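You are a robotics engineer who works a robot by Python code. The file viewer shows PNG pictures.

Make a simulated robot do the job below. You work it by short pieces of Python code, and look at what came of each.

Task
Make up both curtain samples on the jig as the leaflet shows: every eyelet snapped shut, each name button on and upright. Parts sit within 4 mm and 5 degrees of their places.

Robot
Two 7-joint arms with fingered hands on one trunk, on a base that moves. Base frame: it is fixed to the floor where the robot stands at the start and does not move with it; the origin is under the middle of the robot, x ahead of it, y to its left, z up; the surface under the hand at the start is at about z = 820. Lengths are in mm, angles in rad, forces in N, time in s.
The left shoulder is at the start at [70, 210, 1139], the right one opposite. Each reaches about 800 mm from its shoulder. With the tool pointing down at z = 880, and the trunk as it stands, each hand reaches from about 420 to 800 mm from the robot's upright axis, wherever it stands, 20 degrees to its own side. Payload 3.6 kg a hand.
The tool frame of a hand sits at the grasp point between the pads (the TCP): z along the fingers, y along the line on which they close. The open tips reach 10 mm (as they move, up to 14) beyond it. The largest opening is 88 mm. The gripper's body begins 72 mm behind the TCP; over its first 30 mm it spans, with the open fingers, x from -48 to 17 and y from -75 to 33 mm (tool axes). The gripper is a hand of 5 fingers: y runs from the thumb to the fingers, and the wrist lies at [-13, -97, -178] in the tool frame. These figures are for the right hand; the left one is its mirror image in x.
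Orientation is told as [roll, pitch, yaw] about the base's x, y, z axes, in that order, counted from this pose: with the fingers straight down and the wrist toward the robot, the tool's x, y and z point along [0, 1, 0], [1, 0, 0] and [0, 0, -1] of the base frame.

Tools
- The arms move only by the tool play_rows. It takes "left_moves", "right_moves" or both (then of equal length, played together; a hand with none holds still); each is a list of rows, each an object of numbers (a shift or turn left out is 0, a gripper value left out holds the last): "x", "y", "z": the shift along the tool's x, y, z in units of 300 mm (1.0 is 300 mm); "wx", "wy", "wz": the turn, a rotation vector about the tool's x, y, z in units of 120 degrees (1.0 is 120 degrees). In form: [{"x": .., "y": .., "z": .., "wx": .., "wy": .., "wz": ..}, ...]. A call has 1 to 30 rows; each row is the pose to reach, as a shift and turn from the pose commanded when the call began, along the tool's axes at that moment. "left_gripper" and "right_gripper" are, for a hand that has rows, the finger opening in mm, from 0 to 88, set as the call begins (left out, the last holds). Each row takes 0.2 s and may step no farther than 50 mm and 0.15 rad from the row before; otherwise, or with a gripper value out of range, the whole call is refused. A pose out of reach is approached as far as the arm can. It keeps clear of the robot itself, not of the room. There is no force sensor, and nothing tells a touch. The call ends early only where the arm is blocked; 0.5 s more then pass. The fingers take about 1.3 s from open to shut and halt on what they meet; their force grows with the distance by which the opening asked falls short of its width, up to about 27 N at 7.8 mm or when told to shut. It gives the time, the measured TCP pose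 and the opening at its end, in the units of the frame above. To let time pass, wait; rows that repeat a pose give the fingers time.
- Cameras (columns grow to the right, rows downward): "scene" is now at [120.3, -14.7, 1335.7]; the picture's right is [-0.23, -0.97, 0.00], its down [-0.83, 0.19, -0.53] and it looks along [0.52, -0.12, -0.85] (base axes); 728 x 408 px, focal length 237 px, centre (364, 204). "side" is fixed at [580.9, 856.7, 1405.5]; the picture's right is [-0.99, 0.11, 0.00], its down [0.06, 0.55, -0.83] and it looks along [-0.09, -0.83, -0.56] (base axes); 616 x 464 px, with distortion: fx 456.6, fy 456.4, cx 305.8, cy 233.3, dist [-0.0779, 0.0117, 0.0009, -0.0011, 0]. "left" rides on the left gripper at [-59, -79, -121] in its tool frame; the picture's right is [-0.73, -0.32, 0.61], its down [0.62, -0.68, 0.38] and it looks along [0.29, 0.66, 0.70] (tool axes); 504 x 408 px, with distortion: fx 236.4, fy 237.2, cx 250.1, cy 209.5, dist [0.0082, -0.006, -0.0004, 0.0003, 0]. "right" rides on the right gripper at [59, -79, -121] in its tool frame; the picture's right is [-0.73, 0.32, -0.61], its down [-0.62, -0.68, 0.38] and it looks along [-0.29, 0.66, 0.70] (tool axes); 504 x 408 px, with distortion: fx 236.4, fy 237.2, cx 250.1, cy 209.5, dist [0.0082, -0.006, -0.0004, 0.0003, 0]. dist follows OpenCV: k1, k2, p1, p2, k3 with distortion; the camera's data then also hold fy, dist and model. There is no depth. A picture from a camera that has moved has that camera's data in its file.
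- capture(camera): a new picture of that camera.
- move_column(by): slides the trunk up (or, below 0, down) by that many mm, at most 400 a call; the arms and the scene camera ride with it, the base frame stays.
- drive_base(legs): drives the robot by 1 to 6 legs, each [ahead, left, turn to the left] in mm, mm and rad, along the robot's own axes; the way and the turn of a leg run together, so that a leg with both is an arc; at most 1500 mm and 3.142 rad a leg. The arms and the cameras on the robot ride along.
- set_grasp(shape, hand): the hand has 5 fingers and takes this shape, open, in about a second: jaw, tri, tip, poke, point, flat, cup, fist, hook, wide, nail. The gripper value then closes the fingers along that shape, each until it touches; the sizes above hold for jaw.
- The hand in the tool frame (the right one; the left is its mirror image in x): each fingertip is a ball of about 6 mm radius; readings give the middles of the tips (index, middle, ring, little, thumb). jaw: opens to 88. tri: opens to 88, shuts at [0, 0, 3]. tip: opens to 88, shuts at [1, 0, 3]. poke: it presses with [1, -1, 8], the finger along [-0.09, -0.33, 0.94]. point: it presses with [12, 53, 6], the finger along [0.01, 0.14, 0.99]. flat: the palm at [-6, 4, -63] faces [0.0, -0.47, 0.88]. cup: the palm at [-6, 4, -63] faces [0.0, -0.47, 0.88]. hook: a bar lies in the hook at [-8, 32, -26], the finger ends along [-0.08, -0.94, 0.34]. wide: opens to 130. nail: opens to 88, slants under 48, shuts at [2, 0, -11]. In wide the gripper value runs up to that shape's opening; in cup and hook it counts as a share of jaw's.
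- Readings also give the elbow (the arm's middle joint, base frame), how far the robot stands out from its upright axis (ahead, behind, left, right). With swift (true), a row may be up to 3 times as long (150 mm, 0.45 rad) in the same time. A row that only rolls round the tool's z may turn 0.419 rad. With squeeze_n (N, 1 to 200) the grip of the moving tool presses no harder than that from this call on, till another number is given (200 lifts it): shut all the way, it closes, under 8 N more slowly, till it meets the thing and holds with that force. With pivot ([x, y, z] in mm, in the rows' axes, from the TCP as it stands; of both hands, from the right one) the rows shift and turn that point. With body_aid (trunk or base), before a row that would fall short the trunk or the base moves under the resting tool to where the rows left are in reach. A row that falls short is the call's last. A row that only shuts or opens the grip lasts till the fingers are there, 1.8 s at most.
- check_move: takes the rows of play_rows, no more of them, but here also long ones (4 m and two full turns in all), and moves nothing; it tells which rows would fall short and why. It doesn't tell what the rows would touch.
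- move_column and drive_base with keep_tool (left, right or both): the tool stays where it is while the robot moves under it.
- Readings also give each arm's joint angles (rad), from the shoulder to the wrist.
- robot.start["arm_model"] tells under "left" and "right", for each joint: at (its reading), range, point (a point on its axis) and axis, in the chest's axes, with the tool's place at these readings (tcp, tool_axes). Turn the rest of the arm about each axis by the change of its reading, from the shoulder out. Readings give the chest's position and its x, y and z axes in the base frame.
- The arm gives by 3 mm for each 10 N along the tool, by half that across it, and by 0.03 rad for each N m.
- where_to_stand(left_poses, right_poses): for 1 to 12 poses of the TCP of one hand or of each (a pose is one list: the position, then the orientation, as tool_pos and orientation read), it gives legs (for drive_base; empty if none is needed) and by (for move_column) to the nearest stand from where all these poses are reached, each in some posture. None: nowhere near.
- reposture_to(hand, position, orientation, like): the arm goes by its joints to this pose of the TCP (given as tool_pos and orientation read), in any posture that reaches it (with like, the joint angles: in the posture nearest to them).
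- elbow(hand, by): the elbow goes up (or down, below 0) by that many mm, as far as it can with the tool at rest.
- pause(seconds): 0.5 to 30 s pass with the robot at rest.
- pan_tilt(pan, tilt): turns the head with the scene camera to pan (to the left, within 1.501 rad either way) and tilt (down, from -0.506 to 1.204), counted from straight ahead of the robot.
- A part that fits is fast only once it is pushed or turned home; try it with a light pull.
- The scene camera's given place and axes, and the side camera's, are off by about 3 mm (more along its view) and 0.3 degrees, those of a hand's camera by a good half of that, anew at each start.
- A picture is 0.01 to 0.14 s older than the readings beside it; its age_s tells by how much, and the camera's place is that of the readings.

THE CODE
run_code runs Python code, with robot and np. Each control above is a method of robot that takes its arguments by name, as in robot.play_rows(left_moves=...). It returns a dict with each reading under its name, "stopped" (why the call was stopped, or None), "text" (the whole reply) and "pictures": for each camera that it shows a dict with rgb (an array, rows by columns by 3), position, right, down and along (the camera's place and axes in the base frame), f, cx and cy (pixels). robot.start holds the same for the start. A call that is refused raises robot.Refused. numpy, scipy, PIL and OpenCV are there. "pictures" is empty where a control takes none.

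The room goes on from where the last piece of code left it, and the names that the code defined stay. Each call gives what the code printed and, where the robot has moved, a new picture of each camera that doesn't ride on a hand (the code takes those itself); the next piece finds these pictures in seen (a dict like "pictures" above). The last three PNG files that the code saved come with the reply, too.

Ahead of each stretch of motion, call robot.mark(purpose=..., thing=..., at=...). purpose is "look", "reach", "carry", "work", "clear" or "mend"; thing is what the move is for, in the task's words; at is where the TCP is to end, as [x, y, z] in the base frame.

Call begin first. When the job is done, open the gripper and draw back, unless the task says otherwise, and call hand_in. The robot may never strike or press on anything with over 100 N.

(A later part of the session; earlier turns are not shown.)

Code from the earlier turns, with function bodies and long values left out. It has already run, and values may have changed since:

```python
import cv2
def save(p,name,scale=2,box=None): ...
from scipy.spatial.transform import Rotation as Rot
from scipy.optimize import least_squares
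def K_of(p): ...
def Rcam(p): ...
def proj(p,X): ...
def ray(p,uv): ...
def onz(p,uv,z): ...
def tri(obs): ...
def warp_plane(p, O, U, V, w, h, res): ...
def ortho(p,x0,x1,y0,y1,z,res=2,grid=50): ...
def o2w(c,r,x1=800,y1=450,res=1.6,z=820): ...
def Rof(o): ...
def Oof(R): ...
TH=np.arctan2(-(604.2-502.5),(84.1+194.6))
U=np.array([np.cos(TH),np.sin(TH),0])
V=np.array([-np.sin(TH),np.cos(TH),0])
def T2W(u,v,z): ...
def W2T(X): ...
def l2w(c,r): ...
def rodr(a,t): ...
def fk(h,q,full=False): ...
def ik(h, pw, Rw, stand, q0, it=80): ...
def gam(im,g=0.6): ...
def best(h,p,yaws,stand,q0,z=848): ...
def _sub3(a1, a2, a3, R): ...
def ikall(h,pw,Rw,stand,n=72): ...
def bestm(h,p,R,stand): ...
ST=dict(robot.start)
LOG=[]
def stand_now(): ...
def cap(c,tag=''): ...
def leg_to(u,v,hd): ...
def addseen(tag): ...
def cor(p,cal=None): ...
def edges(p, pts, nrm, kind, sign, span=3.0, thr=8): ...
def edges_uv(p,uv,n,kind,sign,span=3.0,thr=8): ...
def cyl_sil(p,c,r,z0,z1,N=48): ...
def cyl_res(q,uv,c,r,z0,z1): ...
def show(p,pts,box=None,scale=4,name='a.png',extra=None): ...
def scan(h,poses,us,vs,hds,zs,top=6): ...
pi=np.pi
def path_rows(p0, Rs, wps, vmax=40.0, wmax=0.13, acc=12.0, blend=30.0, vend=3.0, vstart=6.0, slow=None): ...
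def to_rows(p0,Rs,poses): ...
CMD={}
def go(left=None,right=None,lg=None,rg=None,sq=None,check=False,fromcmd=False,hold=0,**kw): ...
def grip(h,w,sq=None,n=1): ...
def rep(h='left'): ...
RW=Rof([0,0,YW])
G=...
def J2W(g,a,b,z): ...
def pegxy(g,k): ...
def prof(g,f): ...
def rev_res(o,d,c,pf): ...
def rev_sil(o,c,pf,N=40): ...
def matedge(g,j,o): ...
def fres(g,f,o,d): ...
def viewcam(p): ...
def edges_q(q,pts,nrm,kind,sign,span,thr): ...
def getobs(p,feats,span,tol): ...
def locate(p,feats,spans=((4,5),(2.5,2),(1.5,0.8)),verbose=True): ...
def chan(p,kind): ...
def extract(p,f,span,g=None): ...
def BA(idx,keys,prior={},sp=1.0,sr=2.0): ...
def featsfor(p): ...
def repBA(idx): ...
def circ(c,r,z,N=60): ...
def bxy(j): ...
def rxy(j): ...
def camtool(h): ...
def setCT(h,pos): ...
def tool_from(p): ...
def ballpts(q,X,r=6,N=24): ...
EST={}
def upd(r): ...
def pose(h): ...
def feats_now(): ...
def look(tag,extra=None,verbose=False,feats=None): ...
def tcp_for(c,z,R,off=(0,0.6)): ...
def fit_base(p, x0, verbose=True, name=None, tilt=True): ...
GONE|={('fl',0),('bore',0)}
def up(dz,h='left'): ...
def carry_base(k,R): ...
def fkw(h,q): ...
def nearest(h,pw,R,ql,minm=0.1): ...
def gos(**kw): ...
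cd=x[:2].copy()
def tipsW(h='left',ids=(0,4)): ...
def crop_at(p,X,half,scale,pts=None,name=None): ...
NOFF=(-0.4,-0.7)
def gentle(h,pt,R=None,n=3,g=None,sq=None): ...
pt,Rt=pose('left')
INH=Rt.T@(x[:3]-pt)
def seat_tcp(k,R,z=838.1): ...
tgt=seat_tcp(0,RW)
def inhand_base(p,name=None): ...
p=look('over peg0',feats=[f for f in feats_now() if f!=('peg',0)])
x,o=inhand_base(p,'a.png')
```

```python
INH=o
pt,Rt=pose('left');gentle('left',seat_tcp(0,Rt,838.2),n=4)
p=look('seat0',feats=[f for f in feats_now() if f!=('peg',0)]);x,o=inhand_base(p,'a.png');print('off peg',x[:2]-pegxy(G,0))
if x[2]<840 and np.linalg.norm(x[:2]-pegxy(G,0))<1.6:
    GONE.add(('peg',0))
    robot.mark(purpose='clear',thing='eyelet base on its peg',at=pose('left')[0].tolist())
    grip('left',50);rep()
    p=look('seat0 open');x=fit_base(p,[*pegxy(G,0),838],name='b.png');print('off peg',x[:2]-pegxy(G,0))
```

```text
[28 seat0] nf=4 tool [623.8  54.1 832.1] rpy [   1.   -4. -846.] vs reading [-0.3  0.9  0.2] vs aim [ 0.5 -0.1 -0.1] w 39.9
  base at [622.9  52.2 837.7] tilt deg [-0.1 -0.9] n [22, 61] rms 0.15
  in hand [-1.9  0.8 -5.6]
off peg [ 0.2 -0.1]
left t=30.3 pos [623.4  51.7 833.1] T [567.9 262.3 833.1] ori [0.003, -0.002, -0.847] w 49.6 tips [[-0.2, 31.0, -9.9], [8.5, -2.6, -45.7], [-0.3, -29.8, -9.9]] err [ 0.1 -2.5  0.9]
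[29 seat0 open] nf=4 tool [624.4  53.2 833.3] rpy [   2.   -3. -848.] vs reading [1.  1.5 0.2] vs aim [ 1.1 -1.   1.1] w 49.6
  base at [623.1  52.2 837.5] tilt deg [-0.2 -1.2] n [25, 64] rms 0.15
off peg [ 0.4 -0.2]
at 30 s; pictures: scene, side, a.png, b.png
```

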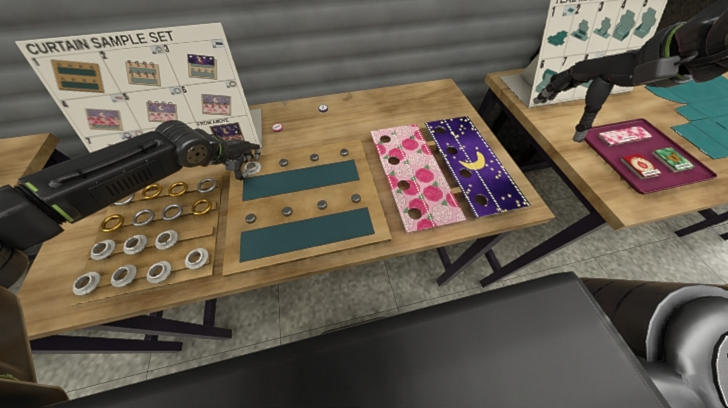

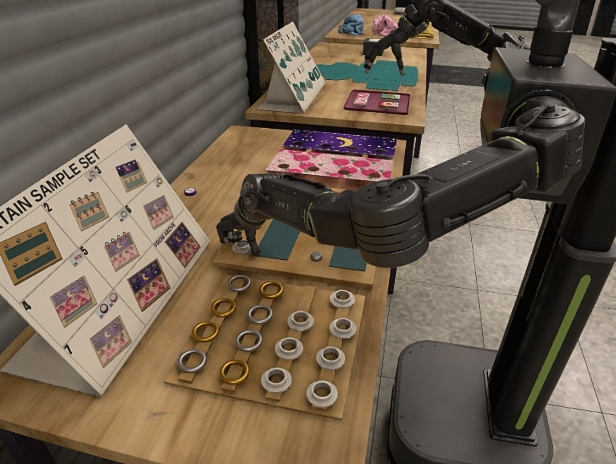

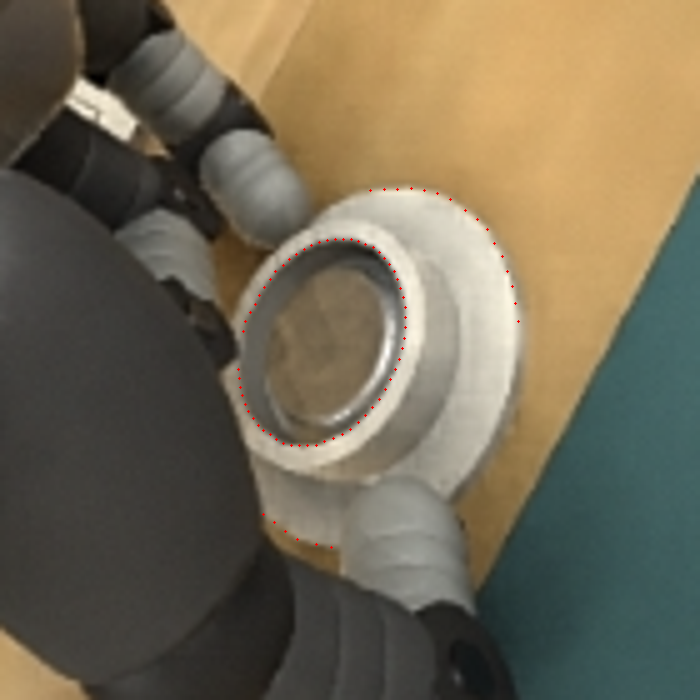

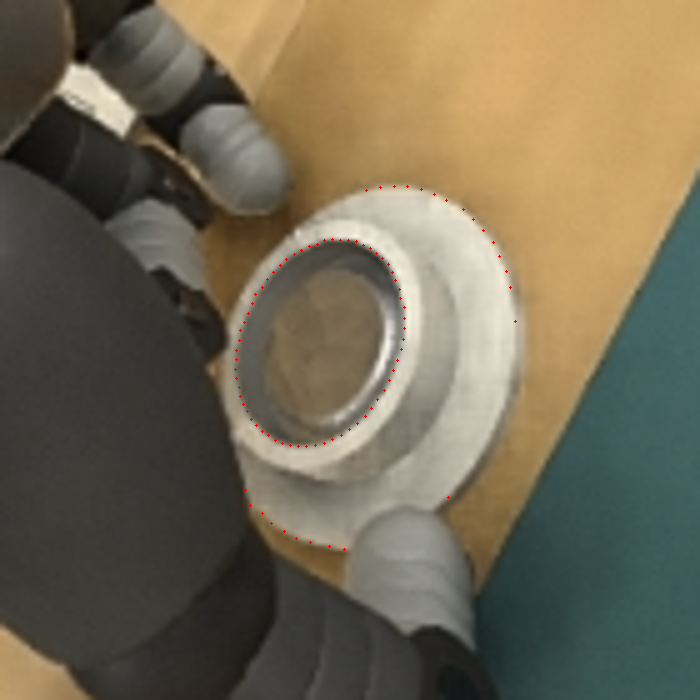

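```python
BZ={}
_prof0=prof
def prof(g,f):
    c,pf=_prof0(g,f)
    if f[0] in('fl','bore') and f[1] in BZ: pf=pf+[0,BZ[f[1]]-g['zf']]
    return c,pf
SEAT={}
def register_seat(j,k,x):
    G['bx%d'%j],G['by%d'%j]=x[:2];BZ[j]=x[2];SEAT[k]=j;GONE.difference_update({('fl',j),('bore',j)});GONE.add(('peg',k))
register_seat(0,0,x)
def half(h='left'):
    # estimate of the commanded pose: between the last aim and what the camera saw
    pt,Rt=pose(h);pc,Rc=CMD[h];EST[h]=((pt+pc)/2,Rot.from_matrix([Rt,Rc]).mean().as_matrix())
def pick_base(j,R):
    c=bxy(j);tgt=tcp_for(c,G['zf']-6.7,R,NOFF);half();p0,R0_=pose('left')
    robot.mark(purpose='reach',thing='eyelet base on the tray',at=tgt.tolist())
    zt=872
    gos(left=[(np.r_[p0[:2],zt],R0_),(np.r_[tgt[:2],zt],R),(tgt,R)],blend=20,vmax=45,acc=10,vend=2,vstart=5)
    GONE.update({('fl',j),('bore',j)})
    p=look('b%d down'%j);x=fit_base(p,[*c,G['zf']],tilt=False);pt,Rt=pose('left');o=Rt.T@(x[:3]-pt);print('  in hand',o)
    e=o-np.array([*NOFF,-6.7])
    if abs(e[0])>1.6 or abs(e[1])>2.2 or abs(e[2])>1.1:
        gentle('left',pt+Rt@e,n=2);p=look('b%d down2'%j);x=fit_base(p,[*c,G['zf']],tilt=False);pt,Rt=pose('left');o=Rt.T@(x[:3]-pt);print('  in hand',o)
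    grip('left',0,sq=5)
    p=look('b%d shut'%j);x=fit_base(p,x[:3],name='a.png');pt,Rt=pose('left');o=Rt.T@(x[:3]-pt);print('  in hand',o)
    return x,o
def carry_to_peg(k,R):
    tgt=seat_tcp(k,R);robot.mark(purpose='carry',thing='eyelet base onto its peg',at=tgt.tolist());half();p0,R0_=pose('left');zt=866
    gos(left=[(np.r_[p0[:2],zt],R0_),(np.r_[tgt[:2],zt],R),(tgt+[0,0,13],R)],blend=20,vmax=38,acc=7,vend=3,vstart=3)
    GONE.add(('peg',k));p=look('over peg%d'%k);x,o=inhand_base(p,'b.png');print('  off peg',x[:2]-pegxy(G,k));return x,o
x,INH=pick_base(7,RW)
```

```text
[30 b7 down] nf=8 tool [509.4 439.8 829.6] rpy [   1.    0. -847.] vs reading [0.2 0.8 1.7] vs aim [ 0.1  1.8 -0.5] w 49.6
  base at [508.  438.7 837.4] tilt deg [ 0. -0.] n [24, 54] rms 0.16
  in hand [-1.9 -0.1 -7.8]
[31 b7 shut] nf=8 tool [509.3 440.3 830.7] rpy [   2.   -0. -848.] vs reading [0.3 0.7 0.6] vs aim [-0.   2.2  0.6] w 39.6
  base at [508.1 437.9 837.5] tilt deg [ 0.3 -0.2] n [21, 57] rms 0.15
  in hand [-2.5  0.9 -6.8]
at 36 s; pictures: scene, side, a.png
```

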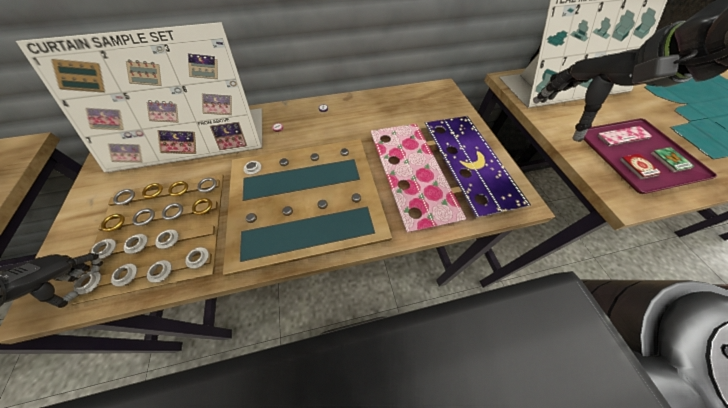

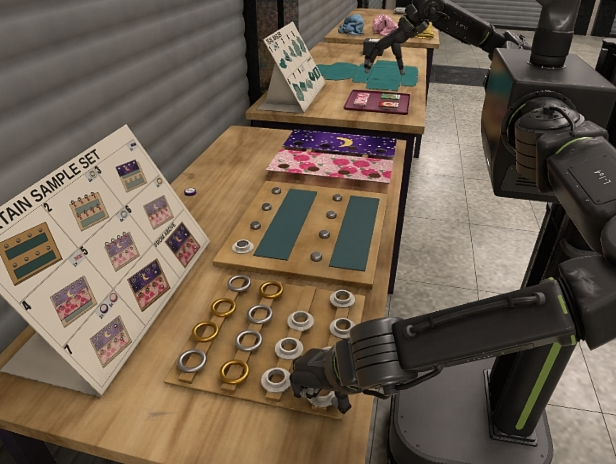

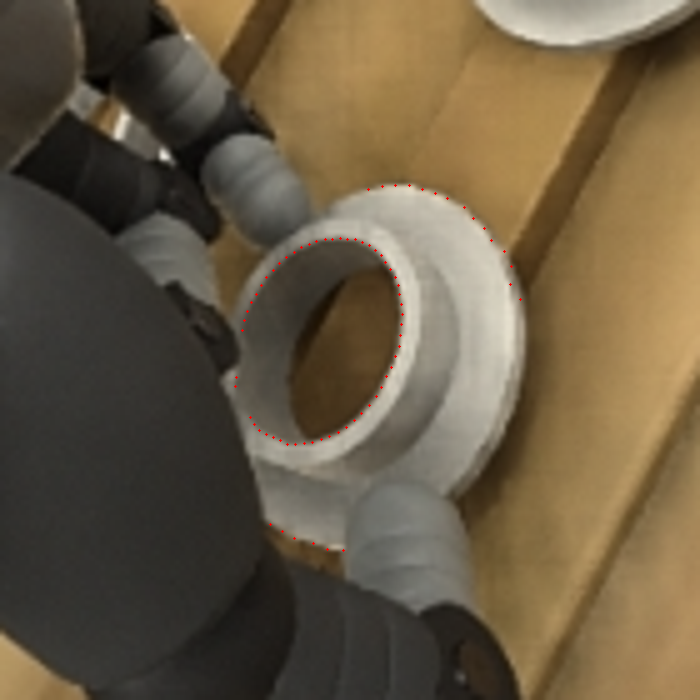

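```python
NOFF=(0,-0.3)
def seat_base(j,k):
    pt,Rt=pose('left');gentle('left',seat_tcp(k,Rt,838.2),n=4)
    p=look('seat%d'%k);x,o=inhand_base(p);print('  off peg',x[:2]-pegxy(G,k))
    if not(x[2]<840 and np.linalg.norm(x[:2]-pegxy(G,k))<1.8): crop_at(p,x[:3],70,5,None,'c.png');raise RuntimeError('not seated')
    robot.mark(purpose='clear',thing='eyelet base on its peg',at=pose('left')[0].tolist())
    grip('left',50)
    p=look('seat%d open'%k);x=fit_base(p,[*pegxy(G,k),838],name='c.png',tilt=False);print('  off peg',x[:2]-pegxy(G,k));register_seat(j,k,x)
x,INH=carry_to_peg(3,RW);print(ST['left_joint angles'])
if abs(ST['left_grip_width']-40)<3 and np.abs(x[3:]).max()<0.07: seat_base(7,3)
```

```text
[32 over peg3] nf=3 tool [ 535.9 -184.5  842.7] rpy [  -7.    1. -858.] vs reading [0.7 0.9 0.7] vs aim [-1.5  0.6 -1.6] w 7.7
  base at [ 523.3 -181.7  862.6] tilt deg [18.1 -1.8] n [13, 7] rms 0.16
  in hand [ -7.9 -10.5 -19.8]
  off peg [-13.    5.8]
[1.337, 0.182, -1.599, 1.288, 0.929, -0.932, 0.785]
at 42 s; pictures: scene, side, b.png
```

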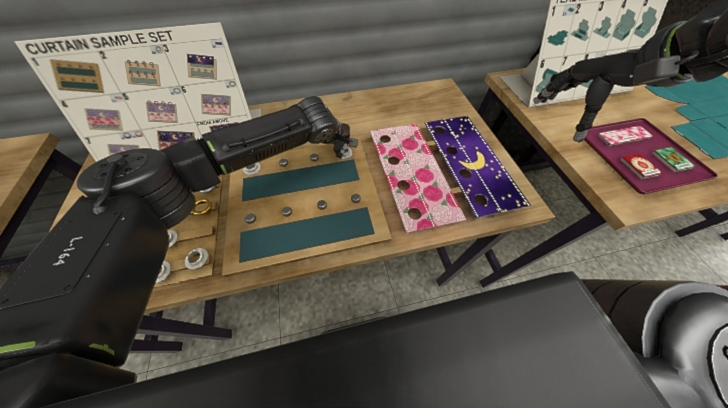

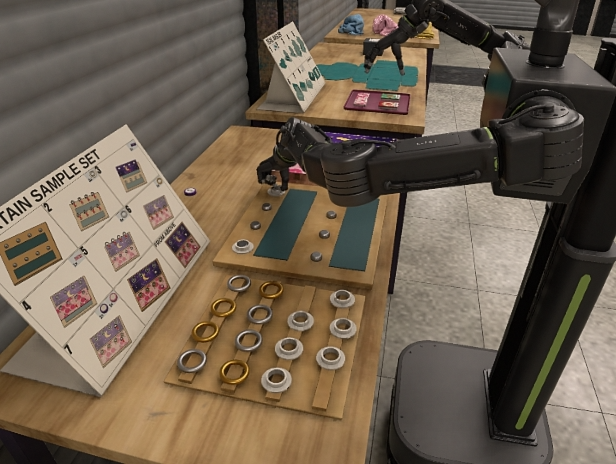

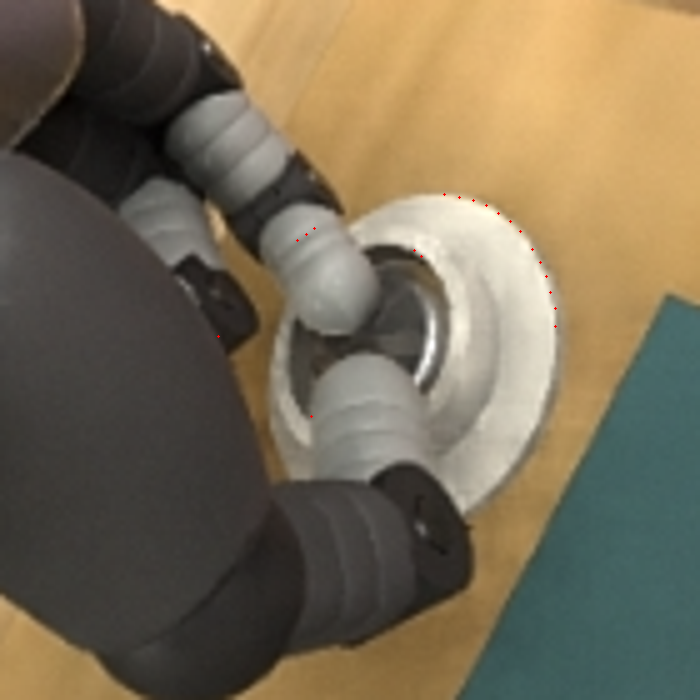

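```python
p=look('peg3 check');x=fit_base(p,[*pegxy(G,3),838],name='a.png');print('off peg',x[:2]-pegxy(G,3),ST['left_grip_width'])
def orthoT(p,u0,u1,v0,v1,z,res=3,grid=50):
    im=warp_plane(viewcam(p),T2W(u1,v1,z),-V,-U,v1-v0,u1-u0,res).copy()
    for u in np.arange(np.ceil(u0/10)*10,u1+1,10):
        r=int((u1-u)*res);cv2.line(im,(0,r),(12 if u%grid==0 else 5,r),(0,255,0),1)
        if u%grid==0: cv2.putText(im,str(int(u)),(14,r+4),0,0.45,(0,255,0),1)
    for v in np.arange(np.ceil(v0/10)*10,v1+1,10):
        c=int((v1-v)*res);cv2.line(im,(c,0),(c,12 if v%grid==0 else 5),(0,255,0),1)
        if v%grid==0: cv2.putText(im,str(int(v)),(c-12,26),0,0.45,(0,255,0),1)
    return im
save(orthoT(LOG[4],280,600,330,640,834,4),'b.png',1)
print([W2T(np.r_[bxy(j),0])[:2] for j in range(1,7)]);print([W2T(np.r_[rxy(j),0])[:2] for j in range(8)])
save(LOG[31],'c.png',2.5)
```

```text
[33 peg3 check] nf=3 tool [ 535.9 -184.5  842.7] rpy [  -7.    1. -858.] vs reading [0.7 0.9 0.7] vs aim [-1.6  0.6 -1.6] w 7.7
  base at [ 537.5 -188.   836.3] tilt deg [ 0.2 -2.1] n [29, 37] rms 0.19
off peg [ 1.2 -0.5] 7.7
[array([394.5, 446.9]), array([397.7, 512.6]), array([399.9, 577.9]), array([333.2, 374.4]), array([319.7, 447.4]), array([327.8, 516.6])]
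[array([534.2, 376.5]), array([538.4, 447.2]), array([545.7, 510.3]), array([540.8, 574.6]), array([474.2, 380.5]), array([468.9, 448.4]), array([467.4, 512.2]), array([467.5, 578.6])]
at 42 s; pictures: a.png, b.png, c.png
```

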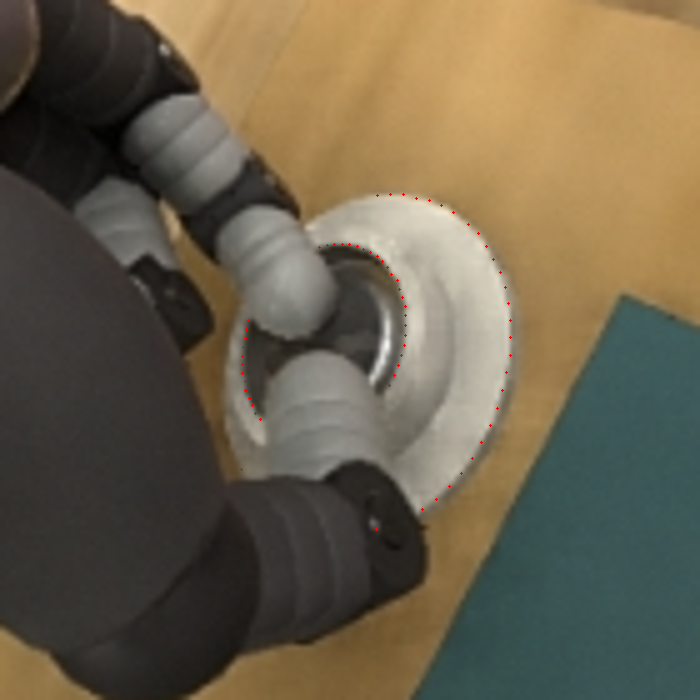

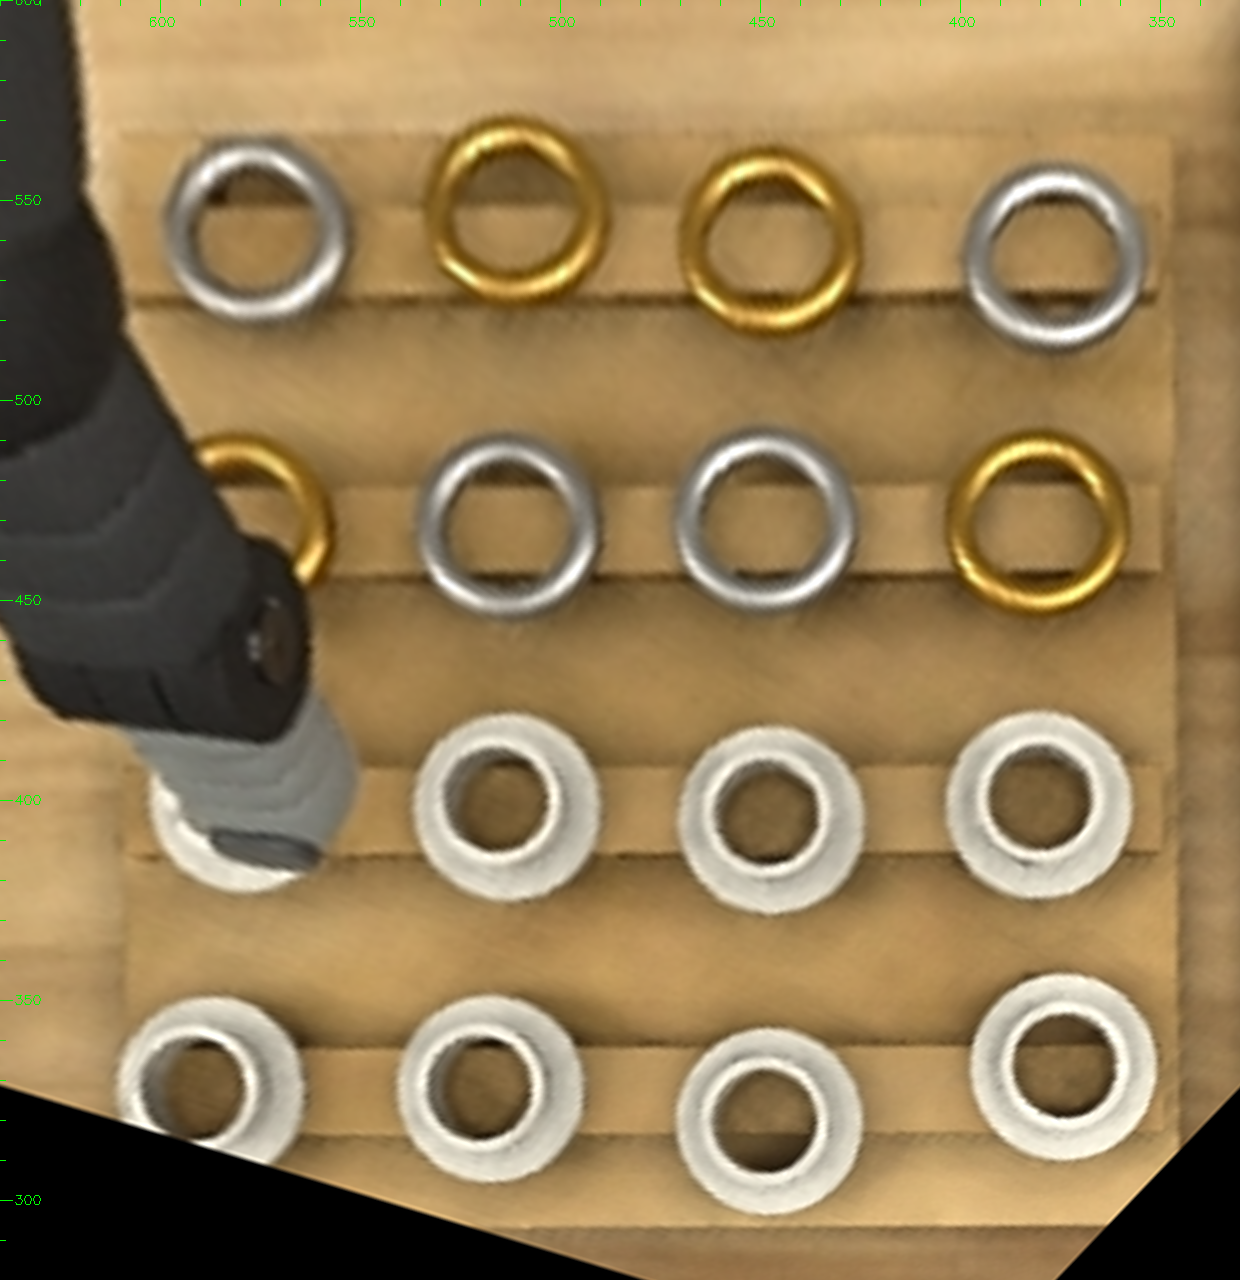

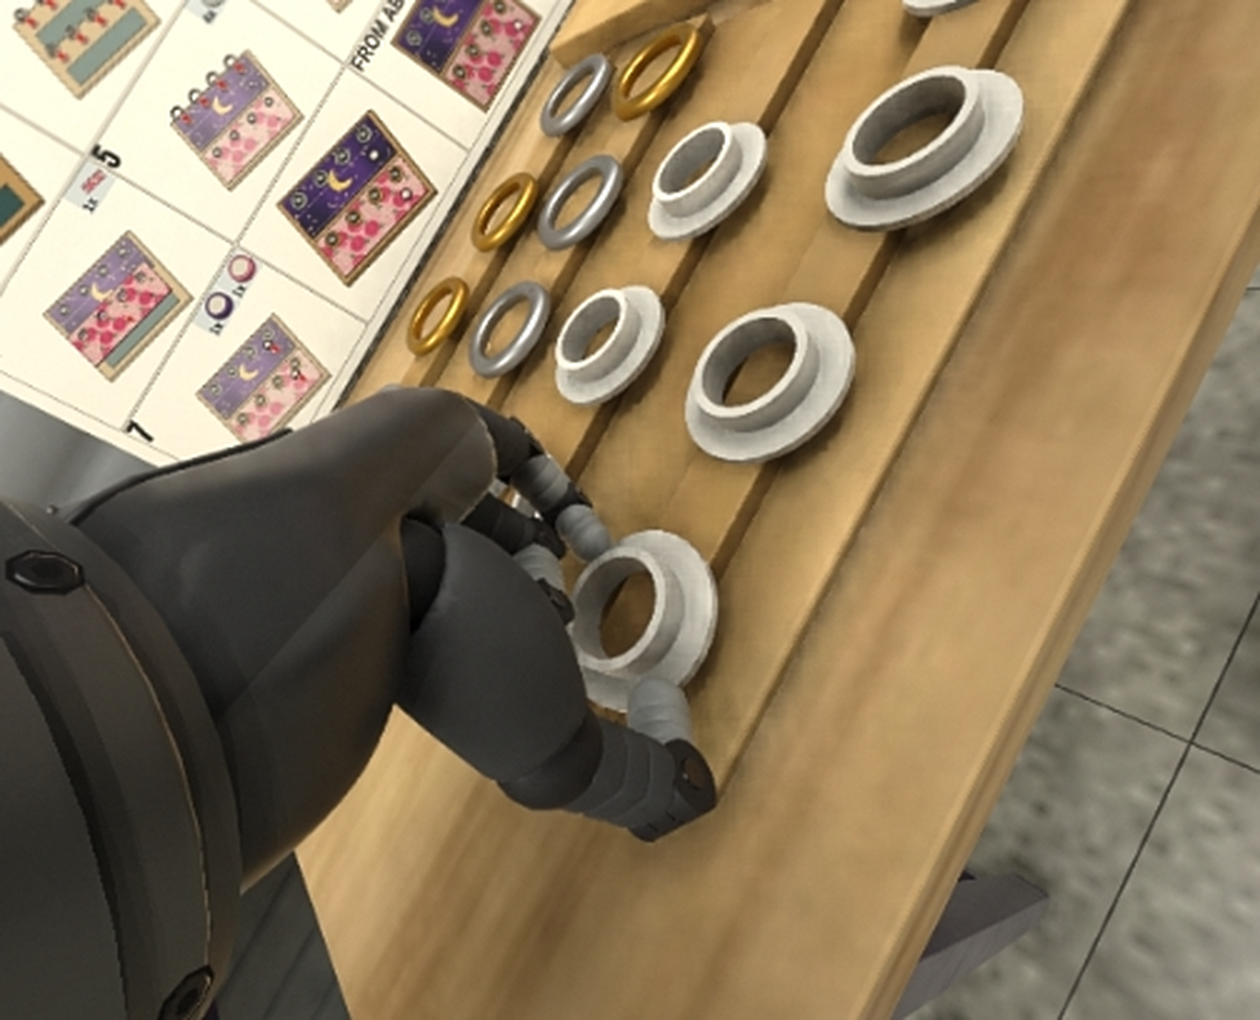

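```python
register_seat(7,3,np.r_[pegxy(G,3)+[0.5,-0.3],837.8])
RP=Rof([0,0,TH-0.2]);RS=Rof([0,0,TH-0.7]);TOFF=(0,0.6);ZG=1.3
j=6;c=bxy(j);tgt=tcp_for(c,837.1+ZG,RP,TOFF);half();p0,R0_=pose('left')
robot.mark(purpose='reach',thing='eyelet base on the tray',at=tgt.tolist())
gos(left=[(np.r_[p0[:2],890],R0_),(np.r_[tgt[:2],890],RP)],blend=25,vmax=45,acc=10,vend=4,vstart=5,lg=60)
upd(robot.set_grasp(shape='tri',hand='left'))
p=look('b6 above');x=fit_base(p,[*c,837]);half()
gos(left=[(tgt,RP)],vmax=20,acc=5,vend=2,vstart=3,lg=56);rep()
GONE.update({('fl',j),('bore',j)})
p=look('b6 down');x=fit_base(p,[*c,837],tilt=False);pt,Rt=pose('left');print(Rt.T@(x[:3]-pt))
TW=tipsW(ids=(0,1,4));crop_at(p,pt,80,6,np.vstack([ballpts(viewcam(p),X) for X in TW]),'a.png')
```

```text
[34 b6 above] nf=14 tool [483.3 372.7 891.5] rpy [   1.    4. -554.] vs reading [-0.6  1.1  1.4] vs aim [-1.2 -0.6  1.5] w 80.7
  base at [485.  373.  837.1] tilt deg [ 0.1 -0.7] n [40, 64] rms 0.14
left t=49.6 pos [482.9 373.1 838.3] T [325.7 516.  838.3] ori [-0.003, 0.002, -0.543] w 56.9 tips [[-6.6, 34.2, 3.9], [7.3, 34.5, 3.3], [0.7, -33.9, 2.0]] err [-1.6 -0.2 -0.1]
[35 b6 down] nf=7 tool [482.9 373.6 838.8] rpy [  -1.    3. -545.] vs reading [-0.   0.5  0.5] vs aim [-1.7  0.3  0.4] w 56.9
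  base at [484.8 372.9 837.3] tilt deg [ 0. -0.] n [16, 52] rms 0.14
[0.4 2.  1.5]
at 50 s; pictures: scene, side, a.png
```

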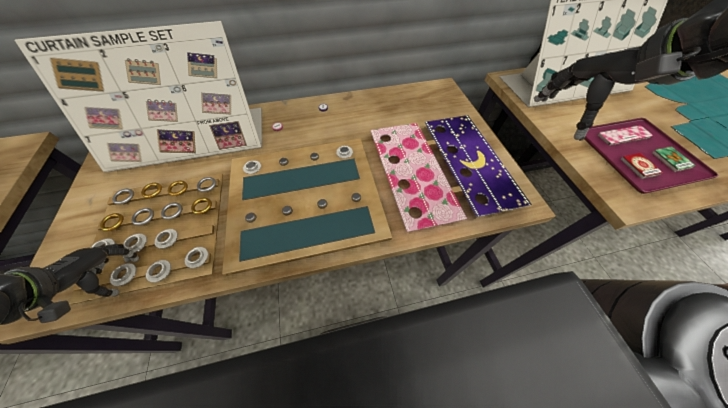

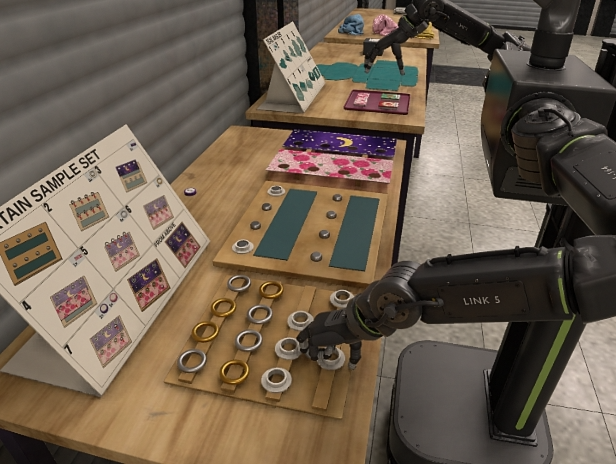

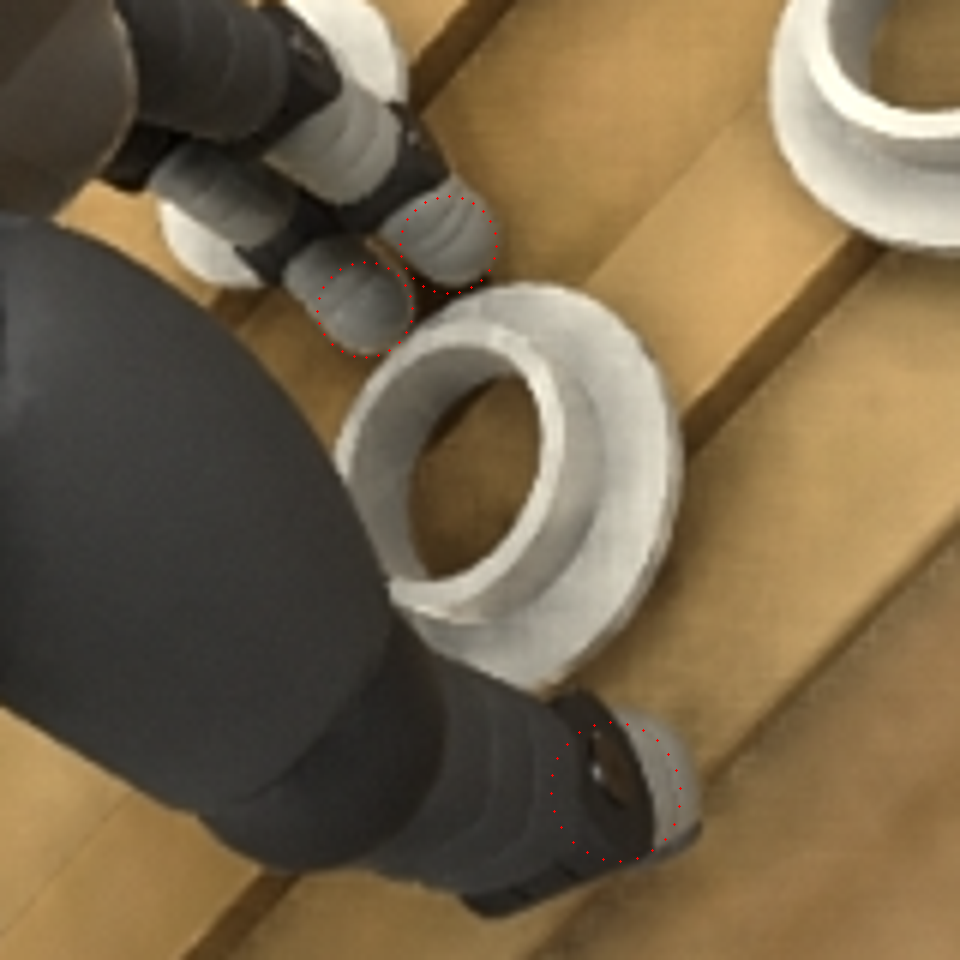

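```python
grip('left',0,sq=3);rep()
p=look('b6 shut');x=fit_base(p,x[:3],name='a.png');pt,Rt=pose('left');INH=Rt.T@(x[:3]-pt);print(INH)
robot.mark(purpose='carry',thing='eyelet base onto its peg',at=seat_tcp(2,RS).tolist())
gos(left=[up(32)],vmax=15,acc=5,vstart=3,vend=6);rep()
p=look('b6 up');x,o=inhand_base(p,'b.png')
```

```text
left t=51.1 pos [482.9 373.1 838.2] T [325.7 516.  838.2] ori [-0.003, 0.004, -0.543] w 40.3 tips [[-7.6, 25.0, 2.3], [6.8, 25.1, 2.7], [0.4, -28.2, 1.9]] err [-1.6 -0.2 -0.2]
[36 b6 shut] nf=7 tool [482.8 373.7 838.7] rpy [  -1.    3. -545.] vs reading [-0.1  0.6  0.5] vs aim [-1.7  0.4  0.3] w 40.3
  base at [482.2 373.3 838. ] tilt deg [-0.8  0.5] n [16, 56] rms 0.14
[-0.6 -0.4  0.7]
left t=52.4 pos [483.7 372.2 869.4] T [326.8 515.5 869.4] ori [-0.003, 0.002, -0.543] w 40.2 tips [[-7.6, 25.0, 2.3], [6.8, 25.1, 2.7], [-0.3, -28.6, 3.2]] err [ 0.9 -1.5 -1.3]
[37 b6 up] nf=6 tool [483.5 372.7 870.7] rpy [  -1.    4. -544.] vs reading [-0.2  0.5  1.3] vs aim [ 0.7 -0.9 -0. ] w 40.2
  base at [479.7 372.4 873.1] tilt deg [-0.8  1.9] n [22, 44] rms 0.15
  in hand [-2.3 -3.1 -2.4]
at 52 s; pictures: scene, side, a.png, b.png
```

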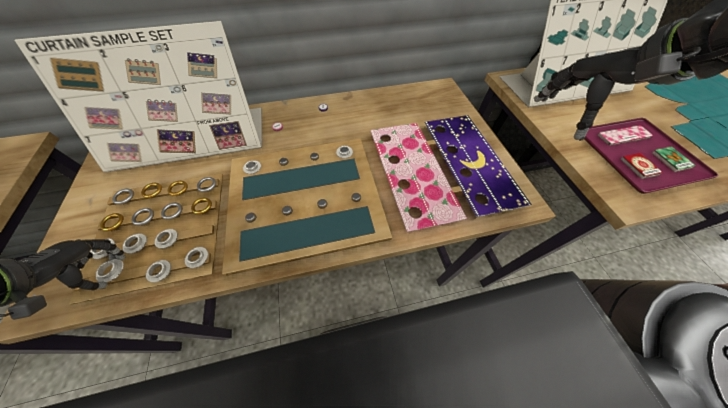

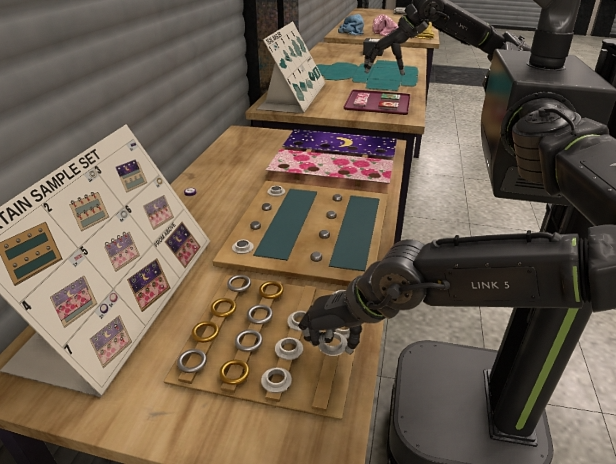

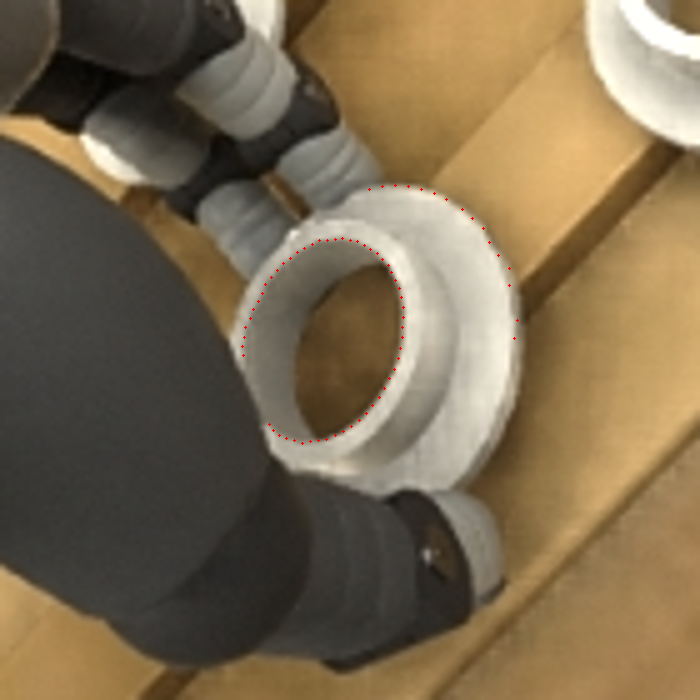

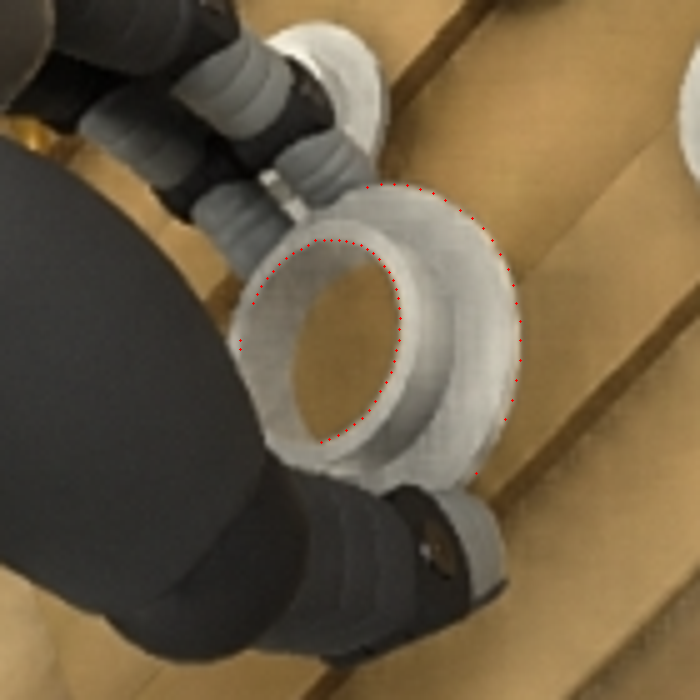

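```python
def fit_base(p,x0,verbose=True,name=None,tilt=True,sig=(20,20,20)):
    q=viewcam(p);o=q['position'];x0=np.array(x0,float)[:3];x=np.r_[x0,0,0]
    def loc(x): return Rot.from_rotvec([x[3],x[4],0]).as_matrix(),x[:3]
    PF=[np.array([[G['fr'],-G['ft']],[G['fr'],0]]),np.array([[G['bri'],G['bh']]])]
    for span,tol in ((5,4),(2.5,1.2),(1.5,0.5)):
        R,c=loc(x);ol=R.T@(o-c);ob=[]
        for pf,kind,sg in ((PF[0],'white',-1),(PF[1],'lum',1)):
            pts,n=rev_sil(ol,np.zeros(2),pf,96)
            if kind=='white' and ol[2]/np.linalg.norm(ol[:2])<3: k=n[:,:2]@(ol[:2]/np.linalg.norm(ol[:2]))<0.12;pts,n=pts[k],n[k]
            uv=edges_q(q,pts@R.T+c,n@R.T,kind,sg,span,10)
            if len(uv)==0: continue
            d=ray(q,uv);k=np.abs(rev_res(ol,d@R,np.zeros(2),pf))<tol;ob.append((pf,uv[k],d[k]))
        def F(x):
            R,c=loc(x);r=np.concatenate([rev_res(R.T@(o-c),d@R,np.zeros(2),pf)/0.2 for pf,uv,d in ob])
            r=np.sign(r)*np.sqrt(np.log1p(r*r) if span<5 else 2*(np.sqrt(1+r*r)-1))*0.4
            return np.r_[r,x[3:]/(0.05 if tilt else 1e-4),(x[:3]-x0)/sig]
        s=least_squares(F,x);x=s.x
    if verbose: print('  base at',x[:3],'tilt deg',np.degrees(x[3:]),'n',[len(o_[1]) for o_ in ob],'rms %.2f'%(np.std(s.fun[:-5])*0.5))
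    if name:
        m=proj(q,x[:3])[0];show(p,np.vstack([o_[1] for o_ in ob]),(m[0]-70,m[1]-70,m[0]+70,m[1]+70),5,name)
    return x
def inhand_base(p,name=None):
    pt,Rt=tool_from(p);x=fit_base(p,pt+Rt@INH,name=name,sig=(0.7,0.7,0.7));o=Rt.T@(x[:3]-pt);print('  in hand',o);return x,o
for i in (35,36): 
    pt,Rt=tool_from(LOG[i]);x=fit_base(LOG[i],[*bxy(6),837.1],sig=(20,20,0.2));INH=Rt.T@(x[:3]-pt);print(INH)
x,o=inhand_base(LOG[37])
def hover_tcp(k,R): return seat_tcp(k,R,851.5)
tgt=hover_tcp(2,RS);half()
gos(left=[(np.r_[tgt[:2],874],RS),(tgt,RS)],blend=18,vmax=40,acc=8,vend=3,vstart=5)
GONE.add(('peg',2));p=look('over peg2');x,o=inhand_base(p,'b.png');print('  off peg',x[:2]-pegxy(G,2));rep()
```

```text
base at [485.  372.9 837.1] tilt deg [ 0.7 -0.7] n [28, 79] rms 0.10
[0.5 2.2 1.7]
  base at [483.  373.3 837.1] tilt deg [-0.8 -0.1] n [25, 85] rms 0.12
[-0.2  0.3  1.6]
  base at [483.3 372.2 869.2] tilt deg [-1.6 -0.3] n [23, 75] rms 0.11
  in hand [-0.6  0.1  1.6]
[38 over peg2] nf=6 tool [ 565.1 -106.6  852.5] rpy [    8.    -9. -1054.] vs reading [-0.6  1.   0.8] vs aim [ 0.   0.6 -0.6] w 39.8
  base at [ 564.9 -106.4  851. ] tilt deg [-2.8  0.7] n [24, 83] rms 0.11
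  in hand [-0.1 -0.3  1.5]
  off peg [-0.1  1.2]
left t=57.4 pos [ 565.1 -106.6  852.5] T [567.4  93.6 852.5] ori [0.008, -0.001, -1.054] w 39.8 tips [[-7.5, 25.7, 3.1], [6.8, 25.1, 2.7], [0.4, -28.4, 2.5]] err [ 0.   0.6 -0.6]
at 57 s; pictures: scene, side, b.png
```

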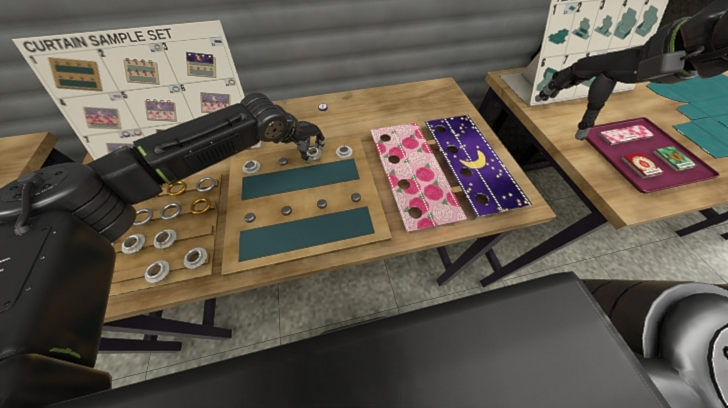

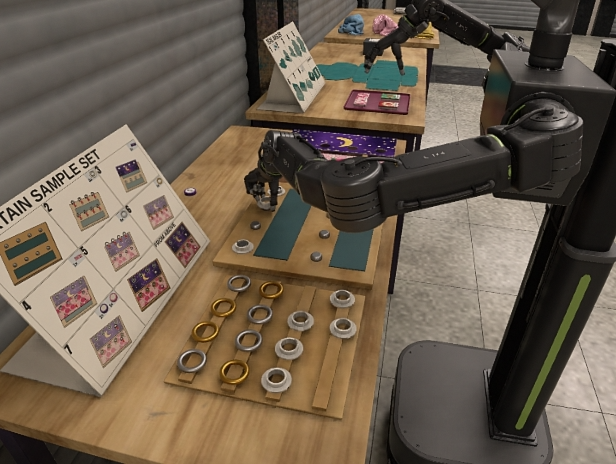

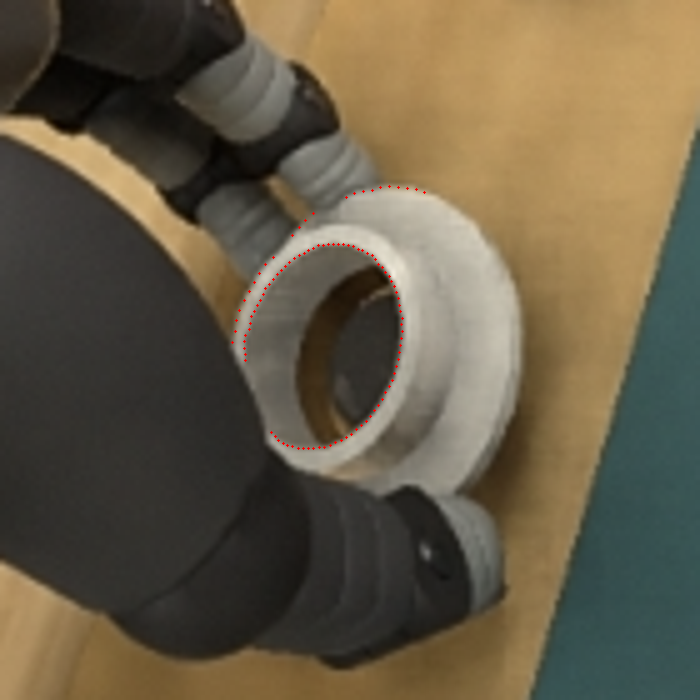

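```python
def seat_base(j,k,name='c.png'):
    pt,Rt=pose('left');t=seat_tcp(k,Rt);t[2]=844.4;gentle('left',t,n=3)
    p=look('seat%d'%k);x,o=inhand_base(p);print('  off peg',x[:2]-pegxy(G,k))
    if not(x[2]<845 and np.linalg.norm(x[:2]-pegxy(G,k))<2.2): crop_at(p,x[:3],70,5,None,name);raise RuntimeError('not over peg')
    robot.mark(purpose='clear',thing='eyelet base on its peg',at=pose('left')[0].tolist())
    grip('left',56)
    p=look('seat%d open'%k);x=fit_base(p,[*pegxy(G,k),838],name=name,sig=(3,3,3));print('  off peg',x[:2]-pegxy(G,k))
    if x[2]>840 or np.abs(x[3:]).max()>0.06: raise RuntimeError('not flat')
    x=fit_base(p,[*pegxy(G,k),838],False,tilt=False,sig=(3,3,0.05));register_seat(j,k,x)
INH=o;seat_base(6,2)
```

```text
[39 seat2] nf=6 tool [ 565.3 -107.7  845.9] rpy [    9.    -9. -1054.] vs reading [0.6 0.2 1. ] vs aim [ 0.  -0.   1.5] w 39.8
  base at [ 565.  -107.6  844.8] tilt deg [-2.8  1.2] n [23, 82] rms 0.11
  in hand [-0.2 -0.3  1.1]
  off peg [-0.  -0.1]
[40 seat2 open] nf=6 tool [ 565.6 -108.2  845.6] rpy [   10.    -9. -1054.] vs reading [0.6 0.1 1. ] vs aim [ 0.3 -0.5  1.2] w 57.2
  base at [ 564.1 -106.7  838.7] tilt deg [ 0.  -0.4] n [33, 96] rms 0.09
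  off peg [-1.   0.8]
at 60 s; pictures: scene, side, c.png
```

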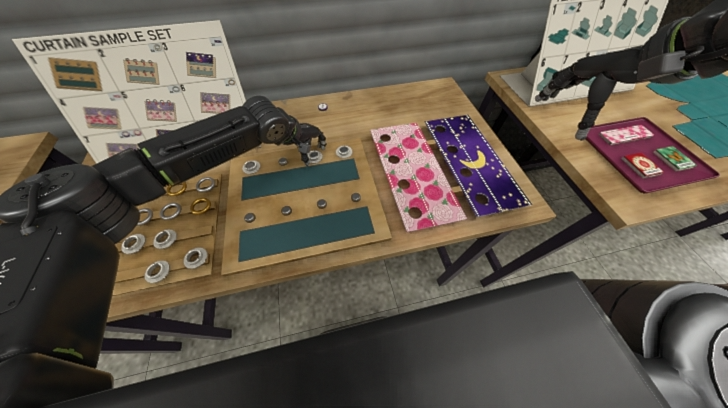

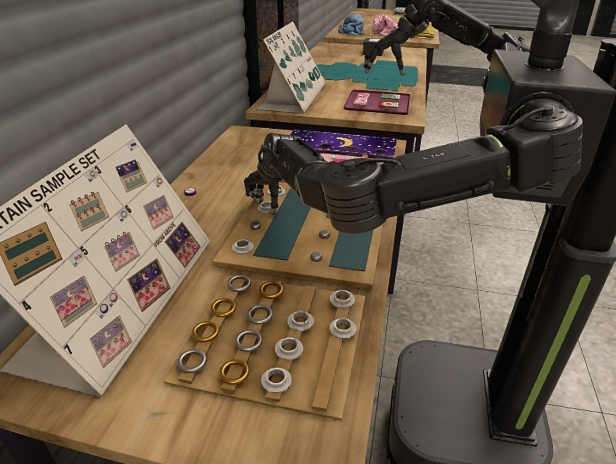

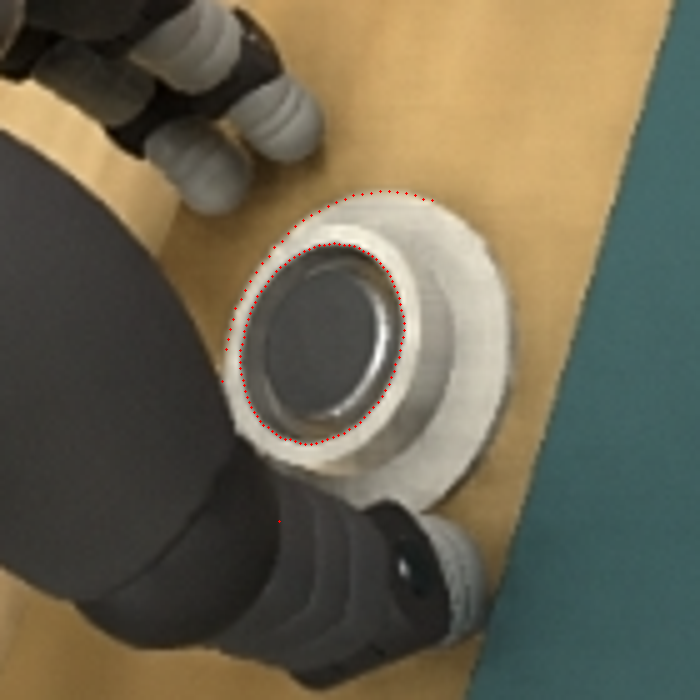

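```python
def pick_base(j,R):
    global INH
    c=bxy(j);tgt=tcp_for(c,837.1+ZG,R,TOFF);half();p0,R0_=pose('left')
    robot.mark(purpose='reach',thing='eyelet base on the tray',at=tgt.tolist());zt=884
    gos(left=[(np.r_[p0[:2],zt],R0_),(np.r_[tgt[:2],zt],R),(tgt,R)],blend=20,vmax=45,acc=9,vend=2,vstart=5)
    GONE.update({('fl',j),('bore',j)})
    def meas(tag,name=None):
        p=look('b%d %s'%(j,tag));x=fit_base(p,[*c,837.1],sig=(20,20,0.3),name=name);pt,Rt=pose('left');o=Rt.T@(x[:3]-pt);print('  in hand',o);return pt,Rt,o
    pt,Rt,o=meas('down');e=o-np.array([*TOFF,ZG])
    if abs(e[0])>2.2 or abs(e[1])>2.5 or abs(e[2])>0.9:
        gentle('left',pt+Rt@e,n=2);pt,Rt,o=meas('down2')
    grip('left',0,sq=3);pt,Rt,INH=meas('shut','a.png')
    if abs(ST['left_grip_width']-40.5)>3: raise RuntimeError('odd grip')
def carry_to_peg(k,R):
    global INH
    tgt=hover_tcp(k,R);robot.mark(purpose='carry',thing='eyelet base onto its peg',at=(tgt-[0,0,8]).tolist());half();p0,R0_=pose('left');zt=880
    gos(left=[(np.r_[p0[:2],zt],R0_),(np.r_[tgt[:2],zt],R),(tgt,R)],blend=20,vmax=40,acc=8,vend=3,vstart=3)
    GONE.add(('peg',k));p=look('over peg%d'%k);x,INH=inhand_base(p,'b.png');print('  off peg',x[:2]-pegxy(G,k))
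    if abs(ST['left_grip_width']-40)>3 or np.abs(x[3:]).max()>0.12: raise RuntimeError('odd hold')
pick_base(5,RP);carry_to_peg(1,RS);seat_base(5,1)
```

```text
[41 b5 down] nf=8 tool [451.9 310.4 840.7] rpy [  -5.    9. -554.] vs reading [1.1 0.3 0.9] vs aim [-1.3 -0.6  2.3] w 55.8
  base at [453.4 310.6 837.1] tilt deg [ 0.5 -0.1] n [29, 83] rms 0.09
  in hand [1.  1.3 3.5]
[42 b5 down2] nf=8 tool [453.1 310.9 839.1] rpy [  -5.   10. -554.] vs reading [-0.2 -0.5  0.4] vs aim [ 0.2 -0.   0.6] w 55.8
  base at [453.5 310.7 837.1] tilt deg [ 0.4 -0.1] n [30, 83] rms 0.08
  in hand [-0.   0.5  1.9]
[43 b5 shut] nf=8 tool [453.1 311.1 839.1] rpy [  -4.   10. -554.] vs reading [-0.3 -0.4  0.3] vs aim [0.2 0.1 0.7] w 39.9
  base at [453.3 310.3 837.2] tilt deg [ 0.4 -0.4] n [25, 84] rms 0.10
  in hand [-0.5  0.6  2. ]
[44 over peg1] nf=8 tool [596.  -26.  852.9] rpy [    6.    -9. -1047.] vs reading [ 0.1 -0.8  0.6] vs aim [ 2.   0.8 -0.6] w 40.5
  base at [595.8 -26.7 851.1] tilt deg [-1.  -0.9] n [21, 84] rms 0.11
  in hand [-0.5  0.5  1.8]
  off peg [2.  0.9]
[45 seat1] nf=7 tool [594.1 -26.4 845.4] rpy [    5.    -7. -1047.] vs reading [0.4 1.4 1.4] vs aim [0.1 0.4 1. ] w 40.5
  base at [593.7 -27.  843.8] tilt deg [-0.7 -1.1] n [25, 85] rms 0.11
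  in hand [-0.6  0.3  1.6]
  off peg [-0.1  0.6]
[46 seat1 open] nf=7 tool [594.8 -27.2 845.5] rpy [    6.    -8. -1048.] vs reading [0.1 0.1 0.8] vs aim [ 0.8 -0.4  1.1] w 58.4
  base at [593.3 -27.2 838.3] tilt deg [ 0.1 -0.4] n [35, 96] rms 0.10
  off peg [-0.6  0.4]
at 74 s; pictures: scene, side, a.png, b.png, c.png
```

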